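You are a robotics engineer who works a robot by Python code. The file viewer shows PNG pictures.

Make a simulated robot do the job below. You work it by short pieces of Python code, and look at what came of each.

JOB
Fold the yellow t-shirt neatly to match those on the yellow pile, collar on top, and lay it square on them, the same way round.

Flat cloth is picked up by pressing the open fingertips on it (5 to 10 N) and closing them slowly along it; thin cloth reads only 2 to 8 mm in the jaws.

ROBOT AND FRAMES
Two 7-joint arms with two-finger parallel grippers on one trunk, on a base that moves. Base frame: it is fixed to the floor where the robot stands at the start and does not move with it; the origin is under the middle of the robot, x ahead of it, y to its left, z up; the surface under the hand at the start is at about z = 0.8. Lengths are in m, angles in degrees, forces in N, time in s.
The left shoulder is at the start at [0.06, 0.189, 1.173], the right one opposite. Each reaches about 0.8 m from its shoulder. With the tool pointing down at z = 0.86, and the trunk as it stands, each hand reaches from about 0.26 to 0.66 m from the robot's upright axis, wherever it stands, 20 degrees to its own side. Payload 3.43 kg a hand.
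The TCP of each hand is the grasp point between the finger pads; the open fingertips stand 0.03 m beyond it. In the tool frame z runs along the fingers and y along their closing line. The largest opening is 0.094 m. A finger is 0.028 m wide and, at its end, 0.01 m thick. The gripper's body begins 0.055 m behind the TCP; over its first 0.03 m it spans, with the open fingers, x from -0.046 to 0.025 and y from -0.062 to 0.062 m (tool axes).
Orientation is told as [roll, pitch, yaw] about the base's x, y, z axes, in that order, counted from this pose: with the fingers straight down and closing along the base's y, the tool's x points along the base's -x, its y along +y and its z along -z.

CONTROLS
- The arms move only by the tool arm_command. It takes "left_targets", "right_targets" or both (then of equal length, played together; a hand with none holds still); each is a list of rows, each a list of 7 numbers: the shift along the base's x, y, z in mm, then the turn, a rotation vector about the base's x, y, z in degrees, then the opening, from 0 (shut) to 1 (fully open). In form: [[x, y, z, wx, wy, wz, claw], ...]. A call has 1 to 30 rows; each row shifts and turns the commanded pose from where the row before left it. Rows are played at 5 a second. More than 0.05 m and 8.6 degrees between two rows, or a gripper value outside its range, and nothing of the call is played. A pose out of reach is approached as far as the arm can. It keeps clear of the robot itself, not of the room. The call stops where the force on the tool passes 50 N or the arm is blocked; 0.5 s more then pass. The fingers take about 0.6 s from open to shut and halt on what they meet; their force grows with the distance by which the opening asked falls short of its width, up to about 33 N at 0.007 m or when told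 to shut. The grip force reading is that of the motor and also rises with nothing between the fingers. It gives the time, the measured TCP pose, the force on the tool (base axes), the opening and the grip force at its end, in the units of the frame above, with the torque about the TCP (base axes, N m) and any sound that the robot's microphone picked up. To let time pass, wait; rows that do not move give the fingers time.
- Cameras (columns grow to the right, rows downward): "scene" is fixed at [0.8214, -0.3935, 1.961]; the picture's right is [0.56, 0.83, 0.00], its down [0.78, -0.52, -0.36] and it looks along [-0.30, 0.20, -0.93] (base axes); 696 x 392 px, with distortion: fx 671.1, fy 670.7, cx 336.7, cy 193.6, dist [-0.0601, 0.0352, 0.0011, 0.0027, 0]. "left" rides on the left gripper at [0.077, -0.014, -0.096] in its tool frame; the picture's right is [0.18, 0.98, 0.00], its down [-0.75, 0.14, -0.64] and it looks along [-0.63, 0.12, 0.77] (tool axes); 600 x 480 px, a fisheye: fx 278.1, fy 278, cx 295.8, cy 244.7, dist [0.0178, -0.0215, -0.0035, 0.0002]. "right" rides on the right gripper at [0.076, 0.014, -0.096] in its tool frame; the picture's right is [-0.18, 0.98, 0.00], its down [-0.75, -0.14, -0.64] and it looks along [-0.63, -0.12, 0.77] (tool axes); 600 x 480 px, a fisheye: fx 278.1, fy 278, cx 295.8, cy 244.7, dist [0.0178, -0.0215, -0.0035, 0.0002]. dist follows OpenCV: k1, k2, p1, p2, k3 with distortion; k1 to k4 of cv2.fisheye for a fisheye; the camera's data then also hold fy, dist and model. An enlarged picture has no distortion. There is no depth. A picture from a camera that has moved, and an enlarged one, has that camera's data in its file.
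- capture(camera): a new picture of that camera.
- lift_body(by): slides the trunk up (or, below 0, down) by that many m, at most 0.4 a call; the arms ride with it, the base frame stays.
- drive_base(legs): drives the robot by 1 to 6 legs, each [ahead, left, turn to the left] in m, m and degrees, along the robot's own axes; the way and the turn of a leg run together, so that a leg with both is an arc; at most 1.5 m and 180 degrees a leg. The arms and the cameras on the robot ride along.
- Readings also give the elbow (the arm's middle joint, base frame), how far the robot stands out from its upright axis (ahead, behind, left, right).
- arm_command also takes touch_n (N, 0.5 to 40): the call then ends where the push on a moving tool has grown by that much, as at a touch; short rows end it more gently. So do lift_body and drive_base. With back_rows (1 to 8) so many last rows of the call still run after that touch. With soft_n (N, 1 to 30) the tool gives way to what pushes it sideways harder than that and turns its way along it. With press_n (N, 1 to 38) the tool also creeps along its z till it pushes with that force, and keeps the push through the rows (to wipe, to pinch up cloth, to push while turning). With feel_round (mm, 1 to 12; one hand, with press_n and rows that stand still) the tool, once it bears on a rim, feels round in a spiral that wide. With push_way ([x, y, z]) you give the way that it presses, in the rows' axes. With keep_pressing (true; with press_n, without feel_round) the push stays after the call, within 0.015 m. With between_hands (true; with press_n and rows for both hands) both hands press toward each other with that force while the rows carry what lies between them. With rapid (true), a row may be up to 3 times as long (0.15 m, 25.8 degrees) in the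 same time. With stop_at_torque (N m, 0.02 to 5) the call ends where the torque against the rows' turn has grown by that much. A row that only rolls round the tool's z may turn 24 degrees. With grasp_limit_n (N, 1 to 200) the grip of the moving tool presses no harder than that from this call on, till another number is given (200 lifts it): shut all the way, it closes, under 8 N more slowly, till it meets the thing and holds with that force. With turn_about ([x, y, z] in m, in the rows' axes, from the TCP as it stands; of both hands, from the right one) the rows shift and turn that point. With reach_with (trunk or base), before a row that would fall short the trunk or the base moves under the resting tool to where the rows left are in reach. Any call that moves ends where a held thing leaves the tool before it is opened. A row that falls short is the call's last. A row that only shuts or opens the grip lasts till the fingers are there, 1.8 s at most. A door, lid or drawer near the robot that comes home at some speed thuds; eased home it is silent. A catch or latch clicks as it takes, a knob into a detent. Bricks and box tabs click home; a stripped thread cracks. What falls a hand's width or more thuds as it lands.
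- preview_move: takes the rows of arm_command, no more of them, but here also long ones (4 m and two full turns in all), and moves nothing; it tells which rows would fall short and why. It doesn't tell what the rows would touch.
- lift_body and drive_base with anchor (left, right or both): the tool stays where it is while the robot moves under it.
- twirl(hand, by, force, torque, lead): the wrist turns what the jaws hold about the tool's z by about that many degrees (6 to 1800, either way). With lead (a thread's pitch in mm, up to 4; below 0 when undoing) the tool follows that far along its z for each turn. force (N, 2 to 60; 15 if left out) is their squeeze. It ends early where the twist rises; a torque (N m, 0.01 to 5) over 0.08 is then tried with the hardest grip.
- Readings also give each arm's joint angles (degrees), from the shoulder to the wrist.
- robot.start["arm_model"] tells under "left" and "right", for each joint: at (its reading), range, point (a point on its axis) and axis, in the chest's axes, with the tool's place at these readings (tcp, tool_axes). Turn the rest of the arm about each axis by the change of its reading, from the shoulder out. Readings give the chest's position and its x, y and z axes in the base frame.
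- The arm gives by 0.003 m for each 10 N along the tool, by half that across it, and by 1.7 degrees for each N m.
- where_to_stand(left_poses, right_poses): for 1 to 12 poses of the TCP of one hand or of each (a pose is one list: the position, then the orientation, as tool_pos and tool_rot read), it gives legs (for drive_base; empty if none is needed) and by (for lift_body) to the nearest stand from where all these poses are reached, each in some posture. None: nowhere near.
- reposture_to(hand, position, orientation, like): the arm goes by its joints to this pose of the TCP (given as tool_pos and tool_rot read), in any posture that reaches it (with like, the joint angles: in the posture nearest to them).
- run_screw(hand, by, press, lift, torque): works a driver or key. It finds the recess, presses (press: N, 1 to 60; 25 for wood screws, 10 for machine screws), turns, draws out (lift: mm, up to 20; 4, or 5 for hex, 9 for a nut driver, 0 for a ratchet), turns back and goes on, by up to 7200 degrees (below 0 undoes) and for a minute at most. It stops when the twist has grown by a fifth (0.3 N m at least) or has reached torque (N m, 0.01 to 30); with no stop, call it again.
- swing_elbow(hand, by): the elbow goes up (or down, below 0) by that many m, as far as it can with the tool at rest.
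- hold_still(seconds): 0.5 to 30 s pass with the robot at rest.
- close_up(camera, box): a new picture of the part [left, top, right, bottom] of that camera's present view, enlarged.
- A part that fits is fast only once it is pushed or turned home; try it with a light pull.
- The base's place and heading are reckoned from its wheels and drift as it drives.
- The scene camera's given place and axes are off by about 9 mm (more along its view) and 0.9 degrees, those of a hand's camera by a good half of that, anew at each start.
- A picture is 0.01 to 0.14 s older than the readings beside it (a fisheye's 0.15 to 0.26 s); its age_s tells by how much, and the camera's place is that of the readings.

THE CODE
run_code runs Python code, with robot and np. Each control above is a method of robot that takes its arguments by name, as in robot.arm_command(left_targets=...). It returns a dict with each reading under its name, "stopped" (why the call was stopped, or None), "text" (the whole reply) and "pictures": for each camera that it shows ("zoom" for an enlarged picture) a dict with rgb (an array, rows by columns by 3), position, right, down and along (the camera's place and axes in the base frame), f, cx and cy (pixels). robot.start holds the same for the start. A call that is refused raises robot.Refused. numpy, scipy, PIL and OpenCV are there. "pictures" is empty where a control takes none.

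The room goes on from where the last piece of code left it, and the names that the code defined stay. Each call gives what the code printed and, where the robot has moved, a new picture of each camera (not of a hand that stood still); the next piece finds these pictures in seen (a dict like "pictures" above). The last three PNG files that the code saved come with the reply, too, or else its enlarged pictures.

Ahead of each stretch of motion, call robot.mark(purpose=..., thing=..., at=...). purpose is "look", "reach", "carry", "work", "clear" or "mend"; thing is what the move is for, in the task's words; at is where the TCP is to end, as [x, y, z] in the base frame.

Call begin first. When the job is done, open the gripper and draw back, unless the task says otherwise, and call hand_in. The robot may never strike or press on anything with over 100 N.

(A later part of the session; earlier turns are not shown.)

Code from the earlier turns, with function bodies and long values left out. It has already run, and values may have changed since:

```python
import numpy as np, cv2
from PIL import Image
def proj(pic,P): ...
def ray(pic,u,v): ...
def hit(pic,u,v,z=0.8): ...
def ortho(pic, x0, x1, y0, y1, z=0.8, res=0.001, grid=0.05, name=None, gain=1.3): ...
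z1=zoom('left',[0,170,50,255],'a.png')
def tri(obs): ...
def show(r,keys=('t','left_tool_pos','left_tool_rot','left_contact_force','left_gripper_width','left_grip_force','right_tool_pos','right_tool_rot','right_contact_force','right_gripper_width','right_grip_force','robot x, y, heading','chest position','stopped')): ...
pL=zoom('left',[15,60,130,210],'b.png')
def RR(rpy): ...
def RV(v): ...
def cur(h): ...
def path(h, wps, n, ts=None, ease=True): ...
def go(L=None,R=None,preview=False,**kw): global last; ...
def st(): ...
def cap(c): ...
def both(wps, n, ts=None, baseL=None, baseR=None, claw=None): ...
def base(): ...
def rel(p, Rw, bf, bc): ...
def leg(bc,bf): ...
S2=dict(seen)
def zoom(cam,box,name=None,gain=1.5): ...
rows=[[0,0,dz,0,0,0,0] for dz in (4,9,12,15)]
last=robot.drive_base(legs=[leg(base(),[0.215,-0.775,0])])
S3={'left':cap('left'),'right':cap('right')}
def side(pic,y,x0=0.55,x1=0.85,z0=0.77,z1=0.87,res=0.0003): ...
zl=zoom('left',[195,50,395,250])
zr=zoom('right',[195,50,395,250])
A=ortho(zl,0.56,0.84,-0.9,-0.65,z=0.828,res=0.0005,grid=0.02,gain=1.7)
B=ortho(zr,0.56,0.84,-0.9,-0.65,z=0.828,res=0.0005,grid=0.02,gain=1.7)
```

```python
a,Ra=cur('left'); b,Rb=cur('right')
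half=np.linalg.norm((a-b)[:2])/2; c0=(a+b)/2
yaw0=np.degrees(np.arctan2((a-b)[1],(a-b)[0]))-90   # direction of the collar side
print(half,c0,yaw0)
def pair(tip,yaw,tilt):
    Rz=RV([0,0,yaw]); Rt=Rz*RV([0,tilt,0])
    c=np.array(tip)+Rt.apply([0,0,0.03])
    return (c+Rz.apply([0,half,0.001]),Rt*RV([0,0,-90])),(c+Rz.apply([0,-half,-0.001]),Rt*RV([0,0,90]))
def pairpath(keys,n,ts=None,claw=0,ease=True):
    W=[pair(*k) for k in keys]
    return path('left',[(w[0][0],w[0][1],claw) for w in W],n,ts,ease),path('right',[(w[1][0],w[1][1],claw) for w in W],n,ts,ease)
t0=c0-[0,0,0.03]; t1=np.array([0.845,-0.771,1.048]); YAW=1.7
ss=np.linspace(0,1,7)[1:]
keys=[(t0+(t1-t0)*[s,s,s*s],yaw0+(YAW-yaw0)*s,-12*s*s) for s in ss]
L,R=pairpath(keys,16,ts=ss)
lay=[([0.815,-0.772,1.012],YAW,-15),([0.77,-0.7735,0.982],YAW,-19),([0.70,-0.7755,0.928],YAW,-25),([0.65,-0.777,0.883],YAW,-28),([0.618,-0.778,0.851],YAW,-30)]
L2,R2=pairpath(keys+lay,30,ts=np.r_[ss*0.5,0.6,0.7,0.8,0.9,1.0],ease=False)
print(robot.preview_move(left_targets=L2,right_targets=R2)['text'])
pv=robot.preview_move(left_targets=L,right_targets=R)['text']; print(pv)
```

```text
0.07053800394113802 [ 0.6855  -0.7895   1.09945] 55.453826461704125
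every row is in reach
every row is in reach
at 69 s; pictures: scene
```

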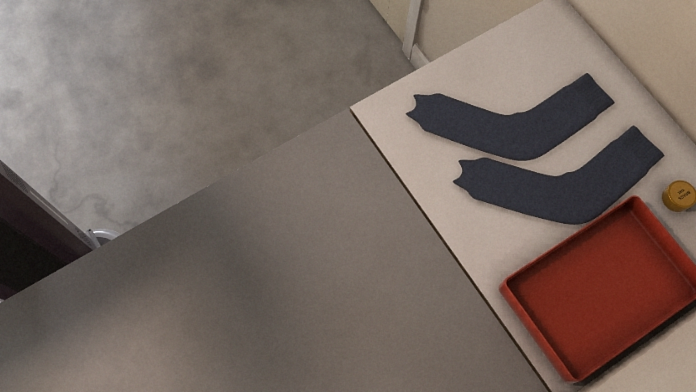

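```python
robot.mark(purpose='carry',thing='yellow t-shirt to the yellow pile',at=[0.837,-0.70,1.078])
go(L,R); st()
zl=zoom('left',[170,50,390,270],'a.png',2.0); zr=zoom('right',[190,50,410,270],'b.png',2.0)
```

```text
left [0.8369, -0.7026, 1.0785] [11.9, 0.3, -88.3] F [-0.7, 0.0, -0.5] w 0.0061 g 22.3 q [-13.1, 67.5, 15.3, 52.0, -5.8, 33.7, -71.3]
right [0.8407, -0.8436, 1.0765] [-12.2, 0.1, 91.8] F [-0.1, -0.2, -0.4] w 0.007 g 22.0 q [-13.1, 69.7, 11.3, 54.2, -4.8, 32.8, -74.3]
t 72.8 stopped None chest [0.2245, -0.7807, 1.4006]
at 73 s; pictures: scene, right, left, a.png, b.png
```

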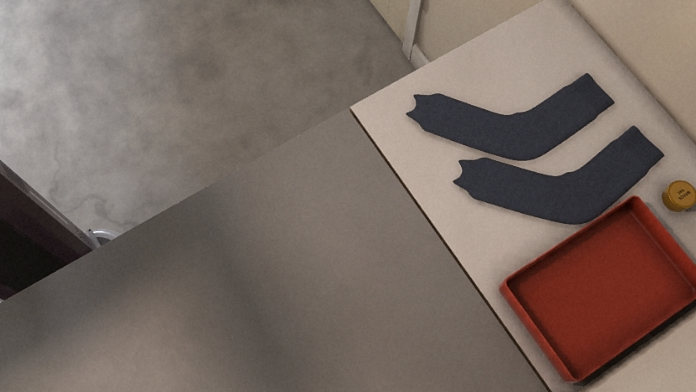

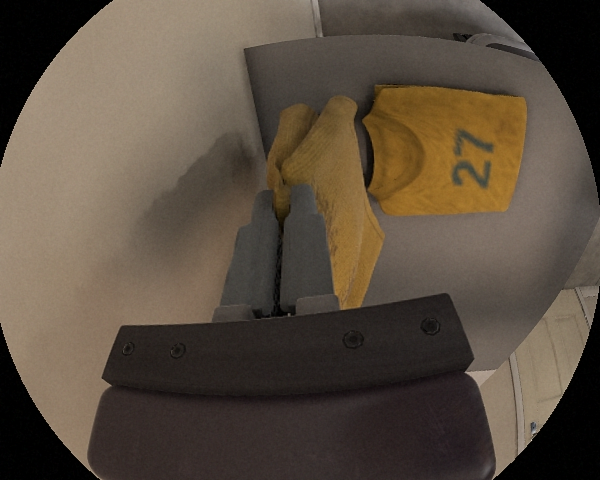

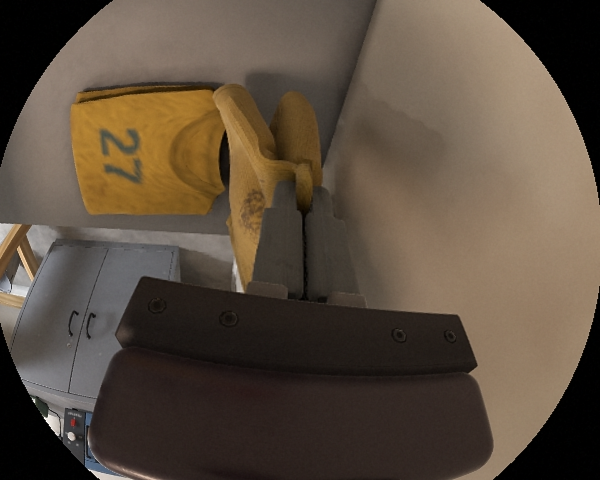

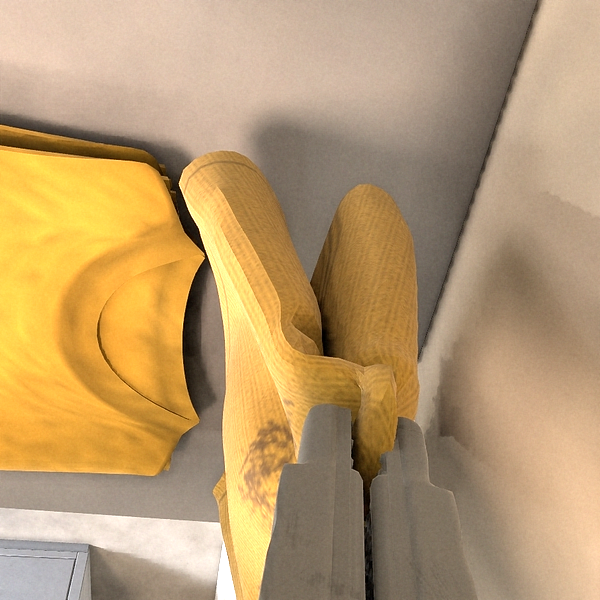

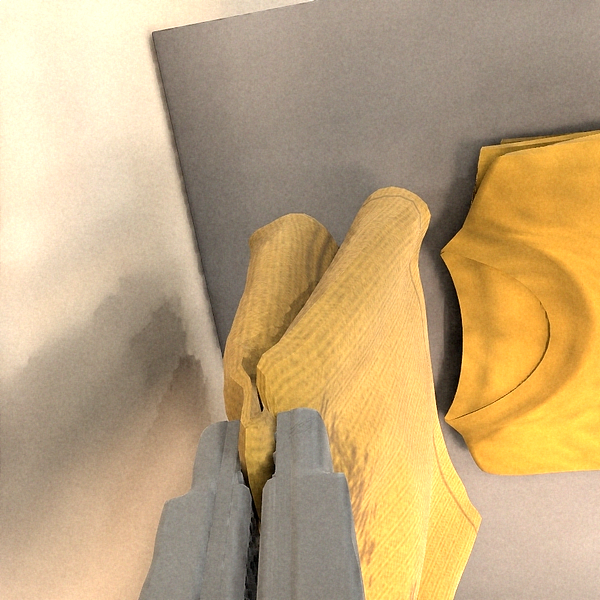

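```python
S4={'left':cap('left'),'right':cap('right')}
z4l=zoom('left',[60,60,280,280]); z4r=zoom('right',[320,50,540,270])
A=ortho(z4l,0.56,0.88,-0.9,-0.65,z=0.83,res=0.0005,grid=0.02,gain=1.7)
B=ortho(z4r,0.56,0.88,-0.9,-0.65,z=0.83,res=0.0005,grid=0.02,gain=1.7)
Image.fromarray(np.hstack([A,B])).save('a.png')
print('hem left corner',tri([(zl,182,180),(zr,480,520)]))
print('hem right corner',tri([(zl,214,490),(zr,430,208)]))
for zz in (0.865,0.875):
    print(zz,'L hem',hit(zl,220,151,zz),'L shoulder',hit(zl,362,184,zz),'R hem',hit(zr,392,187,zz),'R shoulder',hit(zr,290,213,zz))
```

```text
hem left corner (array([ 0.7947106 , -0.68163612,  0.87376961]), [array([-17.5,  -2. ]), array([-12.2,   0.4])])
hem right corner (array([ 0.82312325, -0.853604  ,  0.85844035]), [array([-7.3, -0.2]), array([-10.1,   1.9])])
0.865 L hem [ 0.81714595 -0.66879818  0.865     ] L shoulder [ 0.8819262  -0.66941494  0.865     ] R hem [ 0.83490788 -0.8655527   0.865     ] R shoulder [ 0.8827219  -0.86021151  0.865     ]
0.875 L hem [ 0.81661177 -0.66745837  0.875     ] L shoulder [ 0.87927502 -0.66805497  0.875     ] R hem [ 0.83406631 -0.86740183  0.875     ] R shoulder [ 0.88030283 -0.86223686  0.875     ]
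at 74 s; pictures: a.png
```

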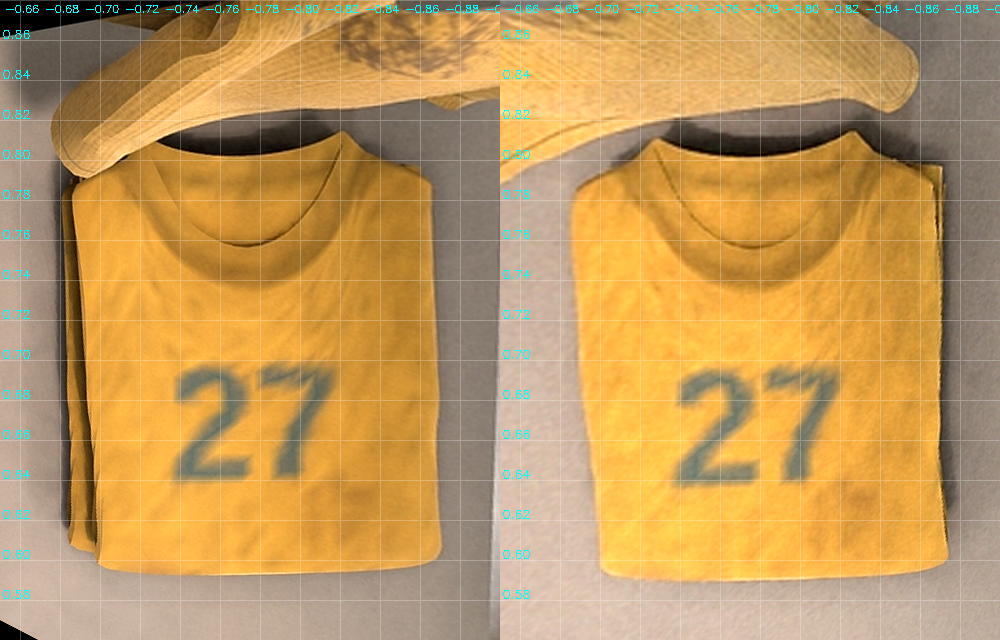

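```python
lay=[([0.838,-0.779,1.016],YAW,-13),([0.79,-0.780,0.985],YAW,-17),([0.71,-0.781,0.93],YAW,-24),([0.652,-0.782,0.884],YAW,-28),([0.620,-0.782,0.853],YAW,-30)]
L,R=pairpath(lay,24)
pv=robot.preview_move(left_targets=L,right_targets=R)['text']; print(pv)
if 'every row is in reach' in pv:
    robot.mark(purpose='carry',thing='yellow t-shirt onto the yellow pile',at=[0.603,-0.712,0.879])
    go(L,R); st()
    zl=zoom('left',[240,60,560,330],'a.png',1.8); zr=zoom('right',[40,70,360,330],'b.png',1.8)
```

```text
left hand would fall short: row 24 (row 24: the arm would meet the robot's body; short by 0.007 m and 0.0 degrees; another posture of the arm reaches the last pose; with reach_with the robot looks for a place from which the rows are in reach)
at 74 s; pictures: scene
```

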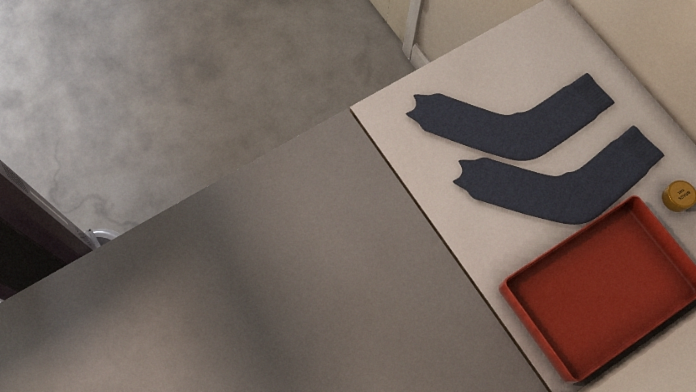

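```python
for T in (-24,-20,-15):
    lay=[([0.838,-0.779,1.016],YAW,-13),([0.79,-0.780,0.985],YAW,-15),([0.71,-0.781,0.93],YAW,(-15+T)/2),([0.652,-0.782,0.884],YAW,T+1),([0.620,-0.782,0.853],YAW,T)]
    ext=[([0.598,-0.782,0.865],YAW,T),([0.585,-0.782,0.90],YAW,T),([0.59,-0.782,0.98],YAW,-5)]
    L,R=pairpath(lay+ext,30,ease=False)
    print(T,robot.preview_move(left_targets=L,right_targets=R)['text'])
    L,R=pairpath(lay,24)
    print(T,robot.preview_move(left_targets=L,right_targets=R)['text'])
```

```text
-24 left hand would fall short: row 26 (row 26: joint 3, 5 at its end (1 is at the shoulder); short by 0.007 m and 2.0 degrees; another posture of the arm reaches the last pose; with reach_with the robot looks for a place from which the rows are in reach)
-24 every row is in reach
-20 every row is in reach
-20 every row is in reach
-15 every row is in reach
-15 every row is in reach
at 74 s; pictures: scene
```

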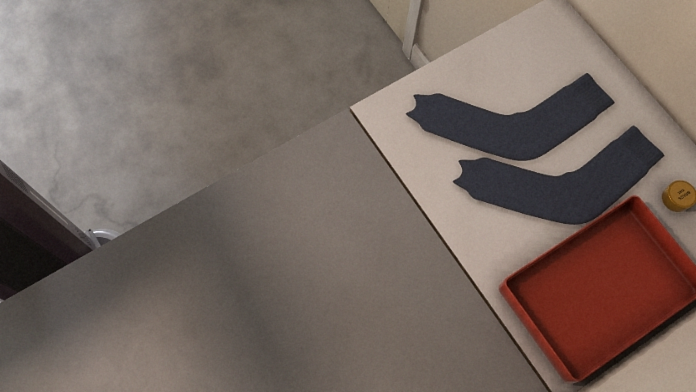

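```python
T=-19
lay=[([0.838,-0.779,1.016],YAW,-13),([0.79,-0.780,0.985],YAW,-15),([0.71,-0.781,0.93],YAW,(-15+T)/2),([0.652,-0.782,0.884],YAW,T+1),([0.621,-0.782,0.853],YAW,T)]
L,R=pairpath(lay,24)
robot.mark(purpose='carry',thing='yellow t-shirt onto the yellow pile',at=[0.609,-0.712,0.882])
go(L,R); st()
zl=zoom('left',[240,60,560,330],'a.png',1.8); zr=zoom('right',[40,70,360,330],'b.png',1.8)
A=ortho(zl,0.56,0.88,-0.9,-0.65,z=0.85,res=0.0005,grid=0.02,gain=1.7)
B=ortho(zr,0.56,0.88,-0.9,-0.65,z=0.85,res=0.0005,grid=0.02,gain=1.7)
Image.fromarray(np.hstack([A,B])).save('c.png')
```

```text
left [0.6093, -0.7131, 0.8832] [19.5, -0.3, -88.4] F [1.5, -0.2, 2.6] w 0.0064 g 22.5 q [-25.8, 57.9, 96.6, 7.5, -88.3, 8.5, 23.8]
right [0.613, -0.8533, 0.8808] [-19.2, -0.4, 91.7] F [0.7, 0.2, 1.0] w 0.007 g 22.2 q [-22.6, 58.1, 96.7, 7.8, -96.3, 6.6, 26.9]
t 79.5 stopped None chest [0.2223, -0.781, 1.3972]
at 80 s; pictures: scene, right, left, a.png, b.png, c.png
```

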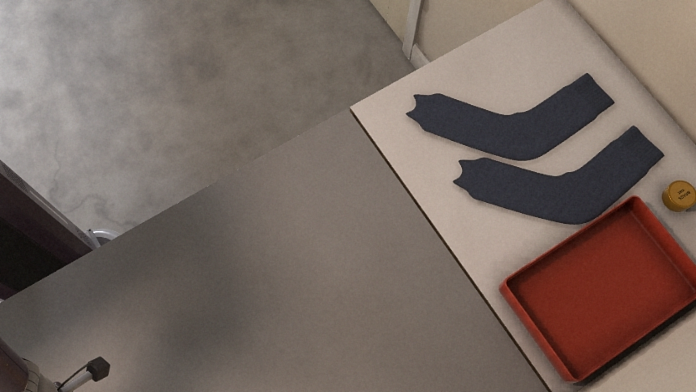

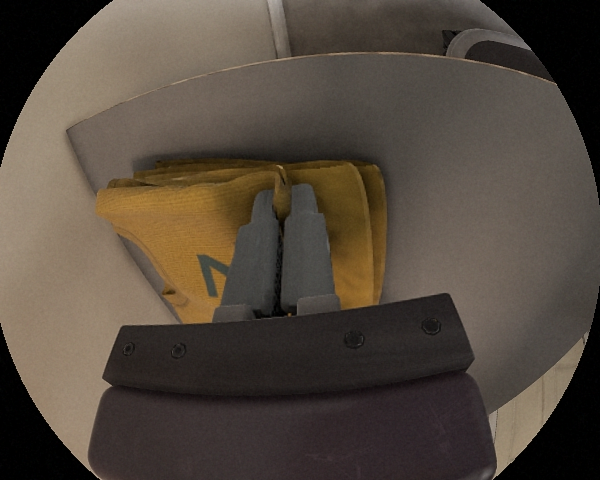

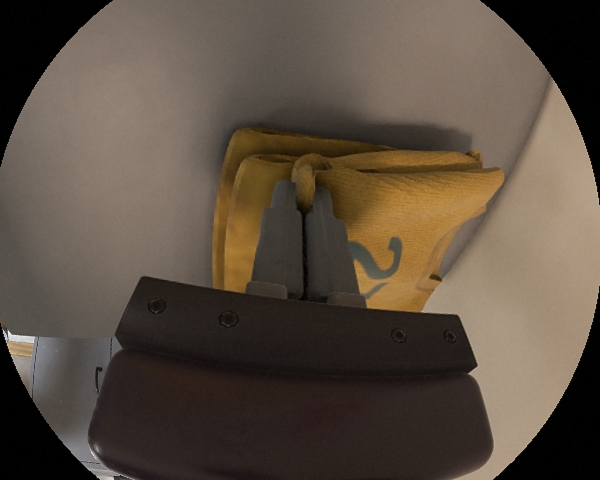

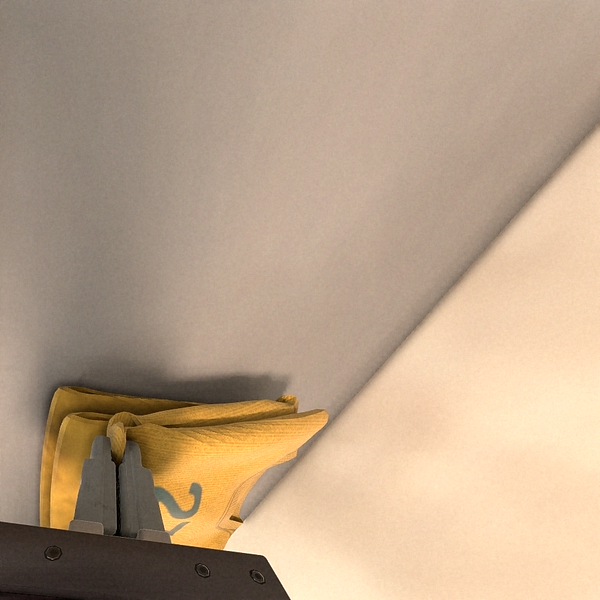

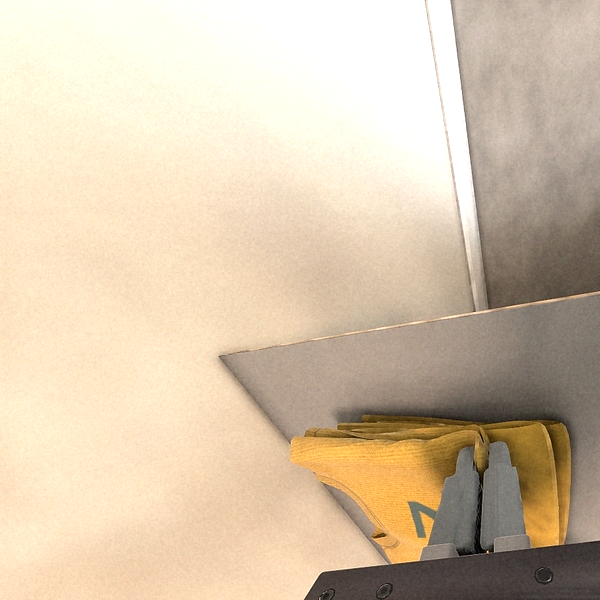

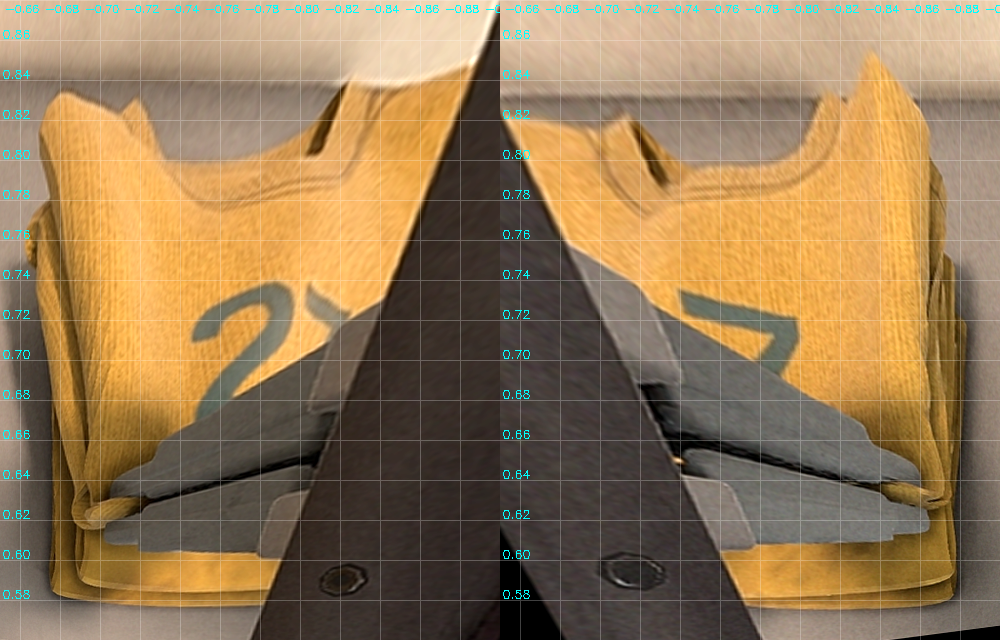

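```python
zl=zoom('left',[400,130,520,320],'a.png',2.0); zr=zoom('right',[85,145,215,330],'b.png',2.0)
zl2=zoom('left',[280,110,440,230],'c.png',2.0)
```

```text
at 81 s; pictures: a.png, b.png, c.png
```

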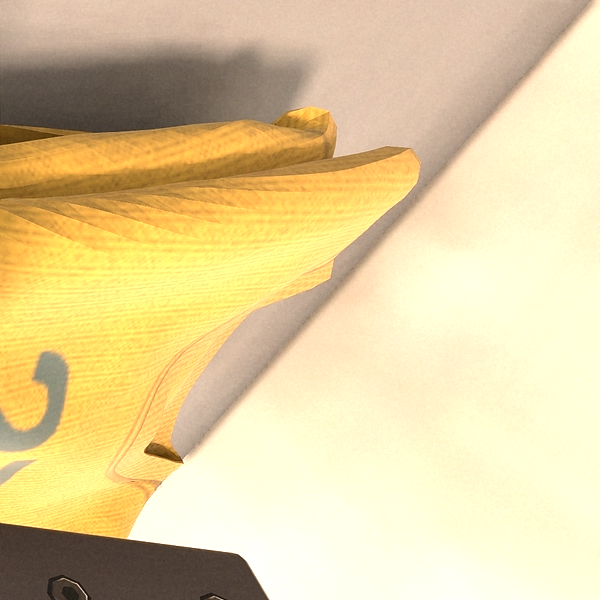

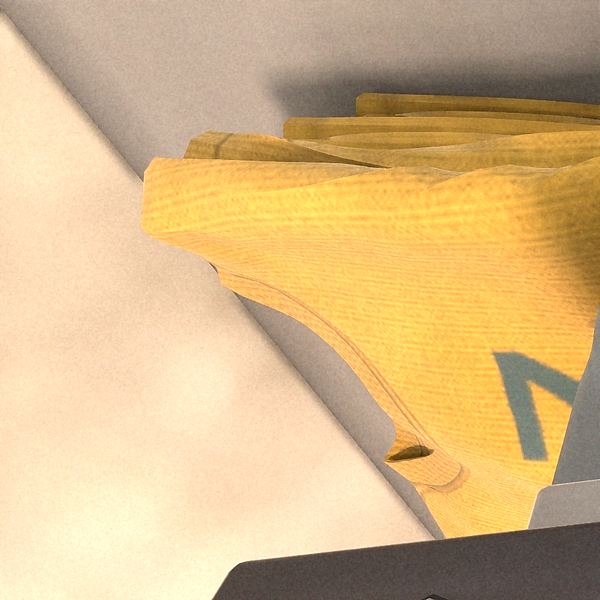

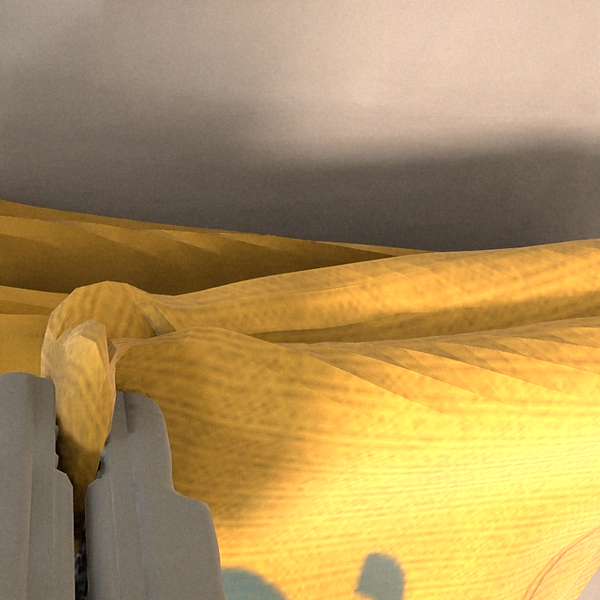

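```python
print('left collar tip',tri([(zl,331,277),(zr,387,460)]))
print('right collar tip',tri([(zl,183,461),(zr,211,263)]))
def cap2(z,name):
    return ortho(z,0.7,0.86,-0.9,-0.65,z=name,res=0.0005,grid=0.02,gain=1.7)
ims=[]
for zz in (0.855,0.865,0.875):
    ims.append(np.hstack([cap2(zl,zz),cap2(zr,zz)]))
Image.fromarray(np.vstack(ims)).save('a.png')
```

```text
left collar tip (array([ 0.82123939, -0.71487335,  0.85220861]), [array([-7.7, -3.5]), array([-5.4,  3.8])])
right collar tip (array([ 0.83659329, -0.8209075 ,  0.8493521 ]), [array([-4.2, -2.7]), array([-6.2,  3. ])])
at 81 s; pictures: a.png
```

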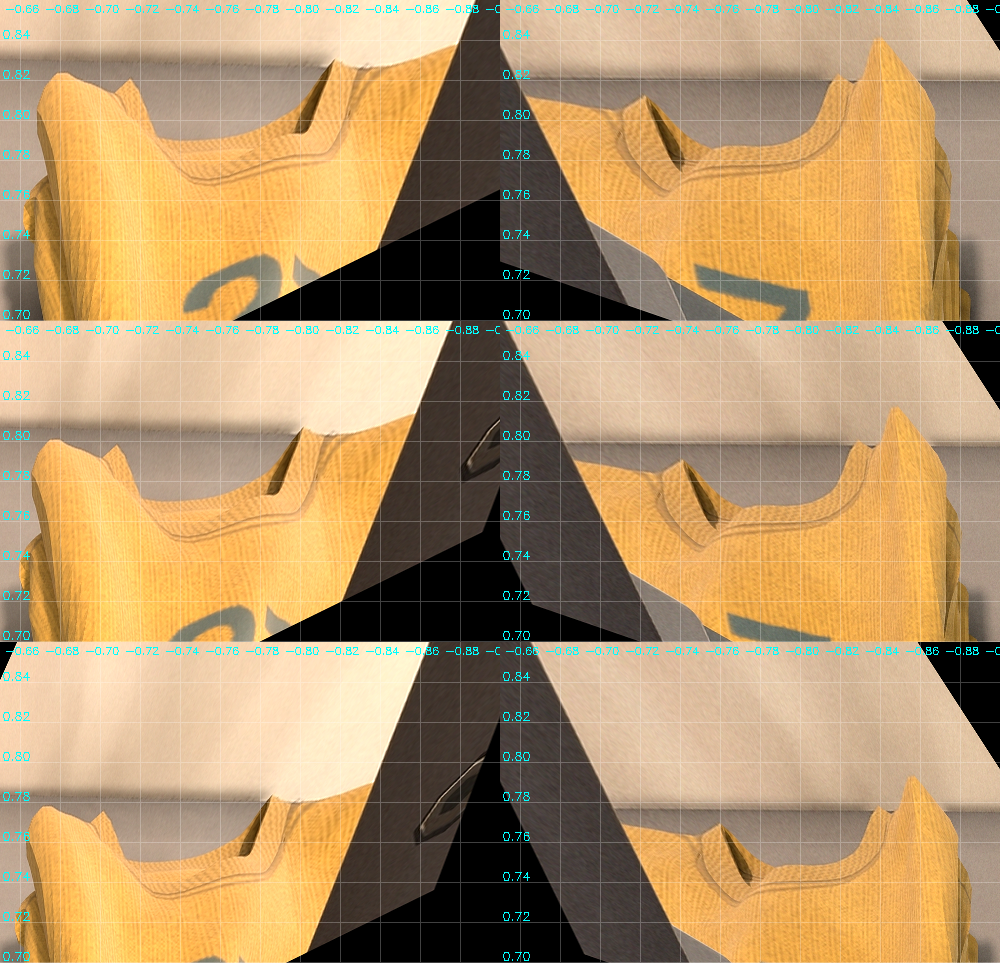

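```python
oo=0.052/0.094
keys=[([0.615,-0.783,0.855],0.8,T),([0.597,-0.783,0.864],0.8,T+2),([0.586,-0.783,0.895],0.8,T+6),([0.60,-0.783,0.97],0.8,-5),([0.64,-0.783,1.04],0.8,0)]
W=[pair(*k) for k in keys]; cl_=[0,oo,oo,0.8,1.0]; ts=np.array([2,7,11,16,20])/20
spread=[0,0,0,0.01,0.03]
L=path('left',[(w[0][0]+[0,s,0],w[0][1],c) for w,c,s in zip(W,cl_,spread)],20,ts,False)
R=path('right',[(w[1][0]-[0,s,0],w[1][1],c) for w,c,s in zip(W,cl_,spread)],20,ts,False)
pv=robot.preview_move(left_targets=L,right_targets=R)['text']; print(pv)
if 'every row is in reach' in pv:
    go(L[:2],R[:2]); st()
    robot.mark(purpose='clear',thing='yellow t-shirt on the yellow pile',at=[0.64,-0.68,1.07])
    go(L[2:],R[2:]); st()
    zl=zoom('left',[250,60,470,280],'a.png',1.7); zr=zoom('right',[120,60,340,280],'b.png',1.7)
    A=ortho(zl,0.56,0.88,-0.9,-0.65,z=0.86,res=0.0005,grid=0.02,gain=1.7)
    B=ortho(zr,0.56,0.88,-0.9,-0.65,z=0.86,res=0.0005,grid=0.02,gain=1.7)
    Image.fromarray(np.hstack([A,B])).save('c.png')
```

```text
every row is in reach
left [0.6034, -0.7126, 0.8841] [19.1, 0.1, -89.0] F [1.4, -0.6, 1.6] w 0.0064 g 22.4 q [-26.1, 56.6, 96.5, 10.2, -93.3, 8.5, 28.5]
right [0.6067, -0.8537, 0.8821] [-18.8, 0.0, 90.8] F [0.3, 0.3, 0.5] w 0.007 g 22.4 q [-23.4, 56.7, 96.7, 10.4, -100.1, 7.4, 32.2]
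t 81.6 stopped None chest [0.2222, -0.781, 1.3971]
left [0.6377, -0.6818, 1.0708] [-0.4, 0.2, -89.1] F [0.0, 0.0, -0.5] w 0.0934 g 0.0 q [-14.8, 65.6, -12.4, 117.7, -0.7, 9.5, -74.2]
right [0.6408, -0.8837, 1.0686] [0.3, 0.1, 90.7] F [-0.5, -0.3, -0.8] w 0.094 g 0.0 q [-12.9, 45.0, 27.9, 94.4, -0.4, 12.9, -76.7]
t 88.5 stopped None chest [0.2228, -0.7808, 1.405]
at 88 s; pictures: scene, right, left, a.png, b.png, c.png
```

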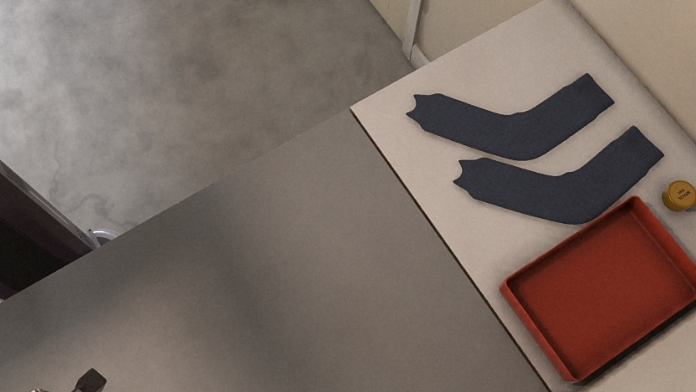

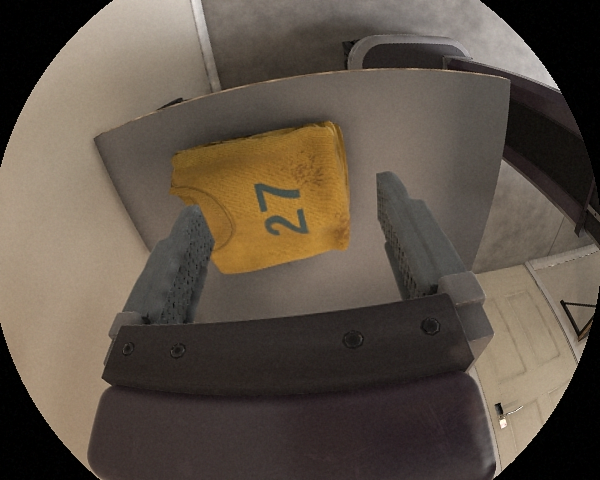

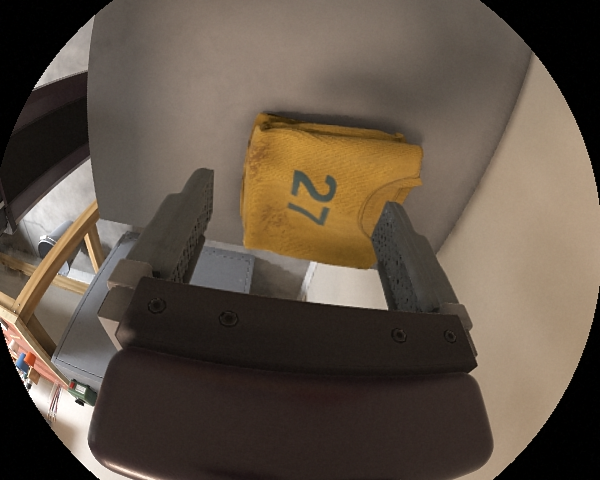

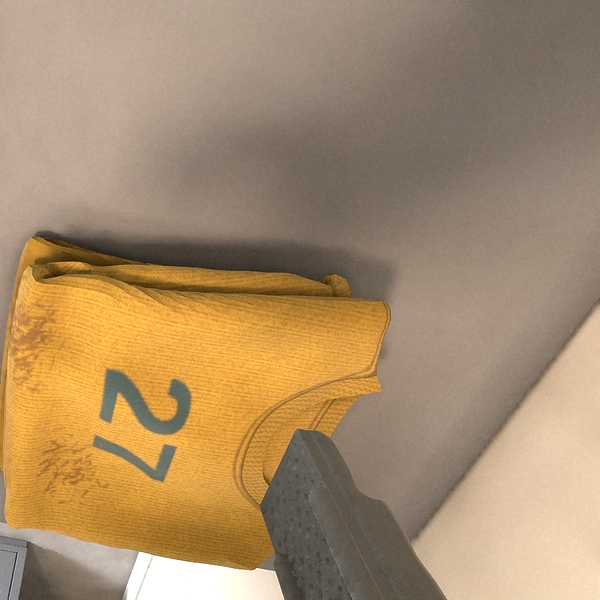

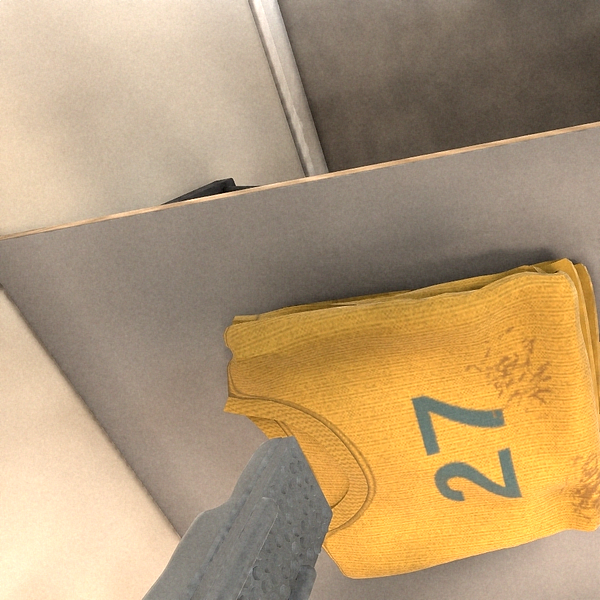

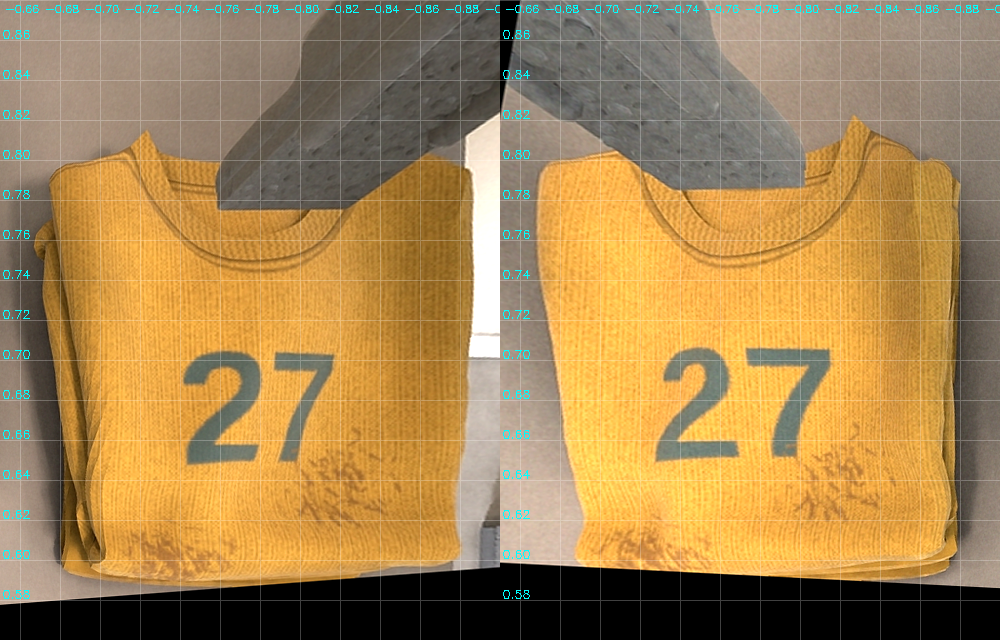

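```python
last=robot.hold_still(seconds=2)
zl=zoom('left',[235,100,435,280],'a.png',1.7); zr=zoom('right',[160,105,360,285],'b.png',1.7)
from scipy.ndimage import gaussian_filter as gf
zs=np.arange(0.83,0.895,0.001); sc=[]
for zz in zs:
    A=ortho(zl,0.58,0.83,-0.89,-0.66,z=zz,res=0.0005,grid=0,gain=1.0).astype(float).sum(2)
    B=ortho(zr,0.58,0.83,-0.89,-0.66,z=zz,res=0.0005,grid=0,gain=1.0).astype(float).sum(2)
    best=None
    A=gf(A,1.2)-gf(A,8); B=gf(B,1.2)-gf(B,8)
    for sh in (-6,-4,-2,0,2,4,6):
        Bs=np.roll(B,sh,0); n=gf(A*Bs,14)/np.sqrt(gf(A*A,14)*gf(Bs*Bs,14)+1e-6)
        best=n if best is None else np.maximum(best,n)
    sc.append(best)
sc=np.array(sc); H=zs[sc.argmax(0)]; Q=sc.max(0)
for i in range(40,480,40): print('%.2f'%(0.83-i*0.0005),' '.join(('%.3f'%H[i,j] if Q[i,j]>0.55 else '  -  ') for j in range(40,440,40)))
A=ortho(zl,0.56,0.88,-0.9,-0.65,z=0.855,res=0.0005,grid=0.02,gain=1.7)
B=ortho(zr,0.56,0.88,-0.9,-0.65,z=0.855,res=0.0005,grid=0.02,gain=1.7)
out=np.array([[0.595,-0.698],[0.787,-0.685],[0.811,-0.725],[0.814,-0.825],[0.792,-0.866],[0.598,-0.872]])
pts=np.c_[(-0.65-out[:,1])/0.0005,(0.88-out[:,0])/0.0005].astype(np.int32)
for im in (A,B): cv2.polylines(im,[pts],True,(255,0,0),1)
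Image.fromarray(np.hstack([A,B])).save('c.png')
```

```text
0.81   -     -     -     -     -     -     -     -     -     -  
0.79   -     -     -     -     -     -     -     -     -     -  
0.77   -     -   0.858 0.858   -     -     -     -     -   0.880
0.75   -     -     -   0.862 0.864 0.869 0.860   -     -     -  
0.73   -     -     -     -   0.868 0.870   -     -     -     -  
0.71 0.856   -     -   0.865 0.870 0.868 0.858 0.857   -     -  
0.69 0.857   -     -   0.866 0.870 0.869 0.860 0.857   -     -  
0.67 0.856   -     -   0.869 0.871 0.861 0.857 0.855   -     -  
0.65 0.856   -   0.869 0.869 0.864 0.837 0.855 0.855   -     -  
0.63   -     -     -     -     -     -     -     -   0.857   -  
0.61   -     -     -   0.865 0.867 0.866 0.866   -     -     -
at 90 s; pictures: scene, a.png, b.png, c.png
```

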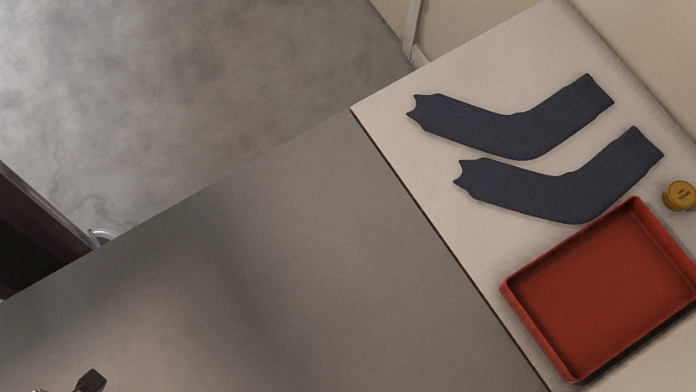

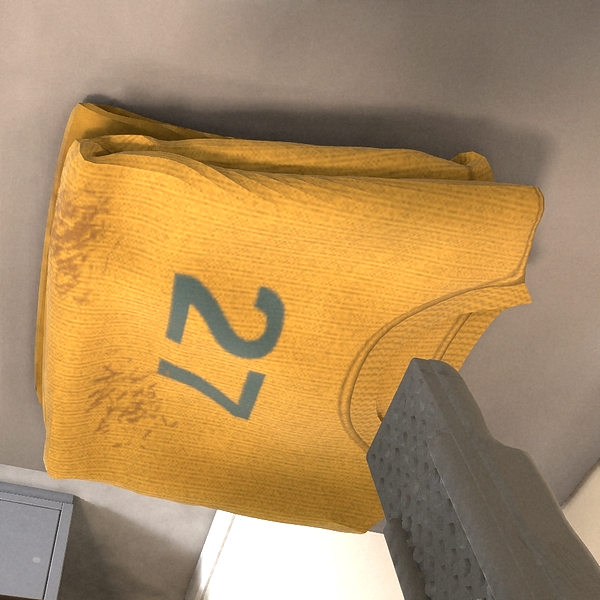

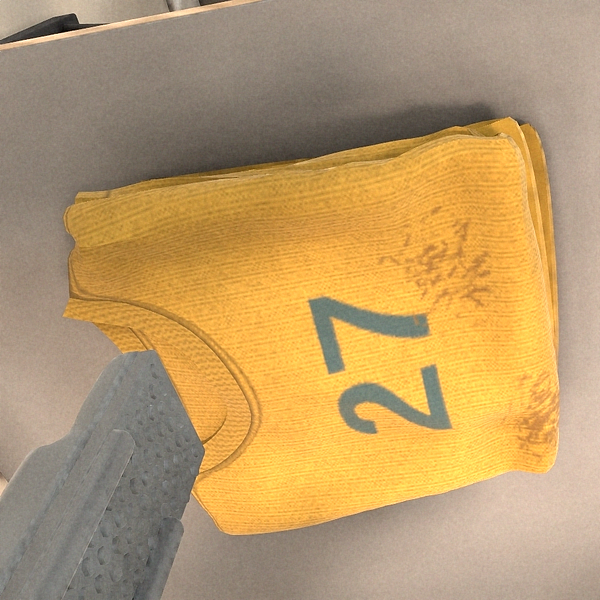

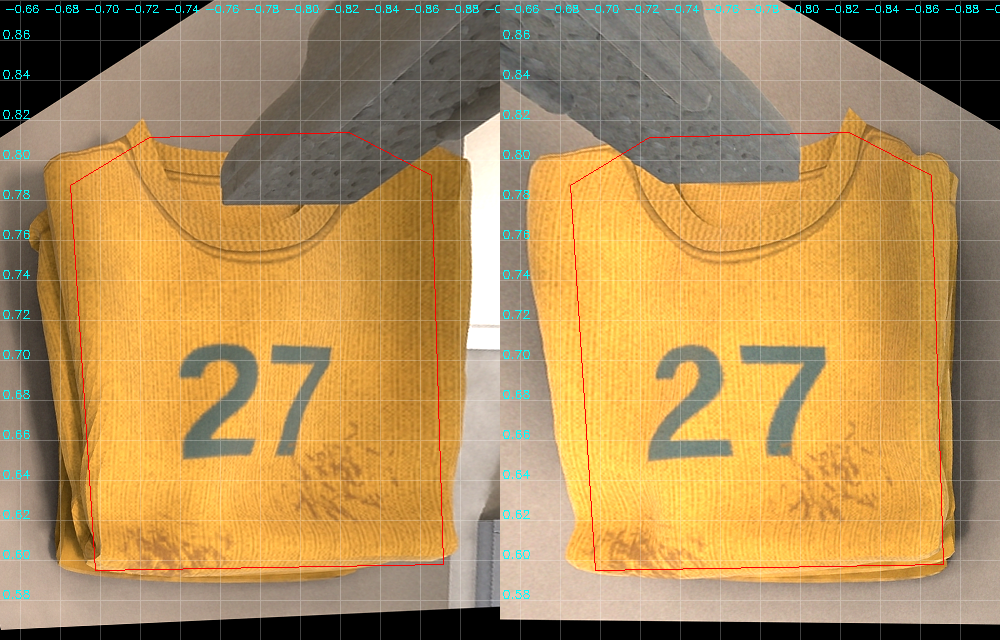

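Request:
hand_in()

```text
Handed in.
```

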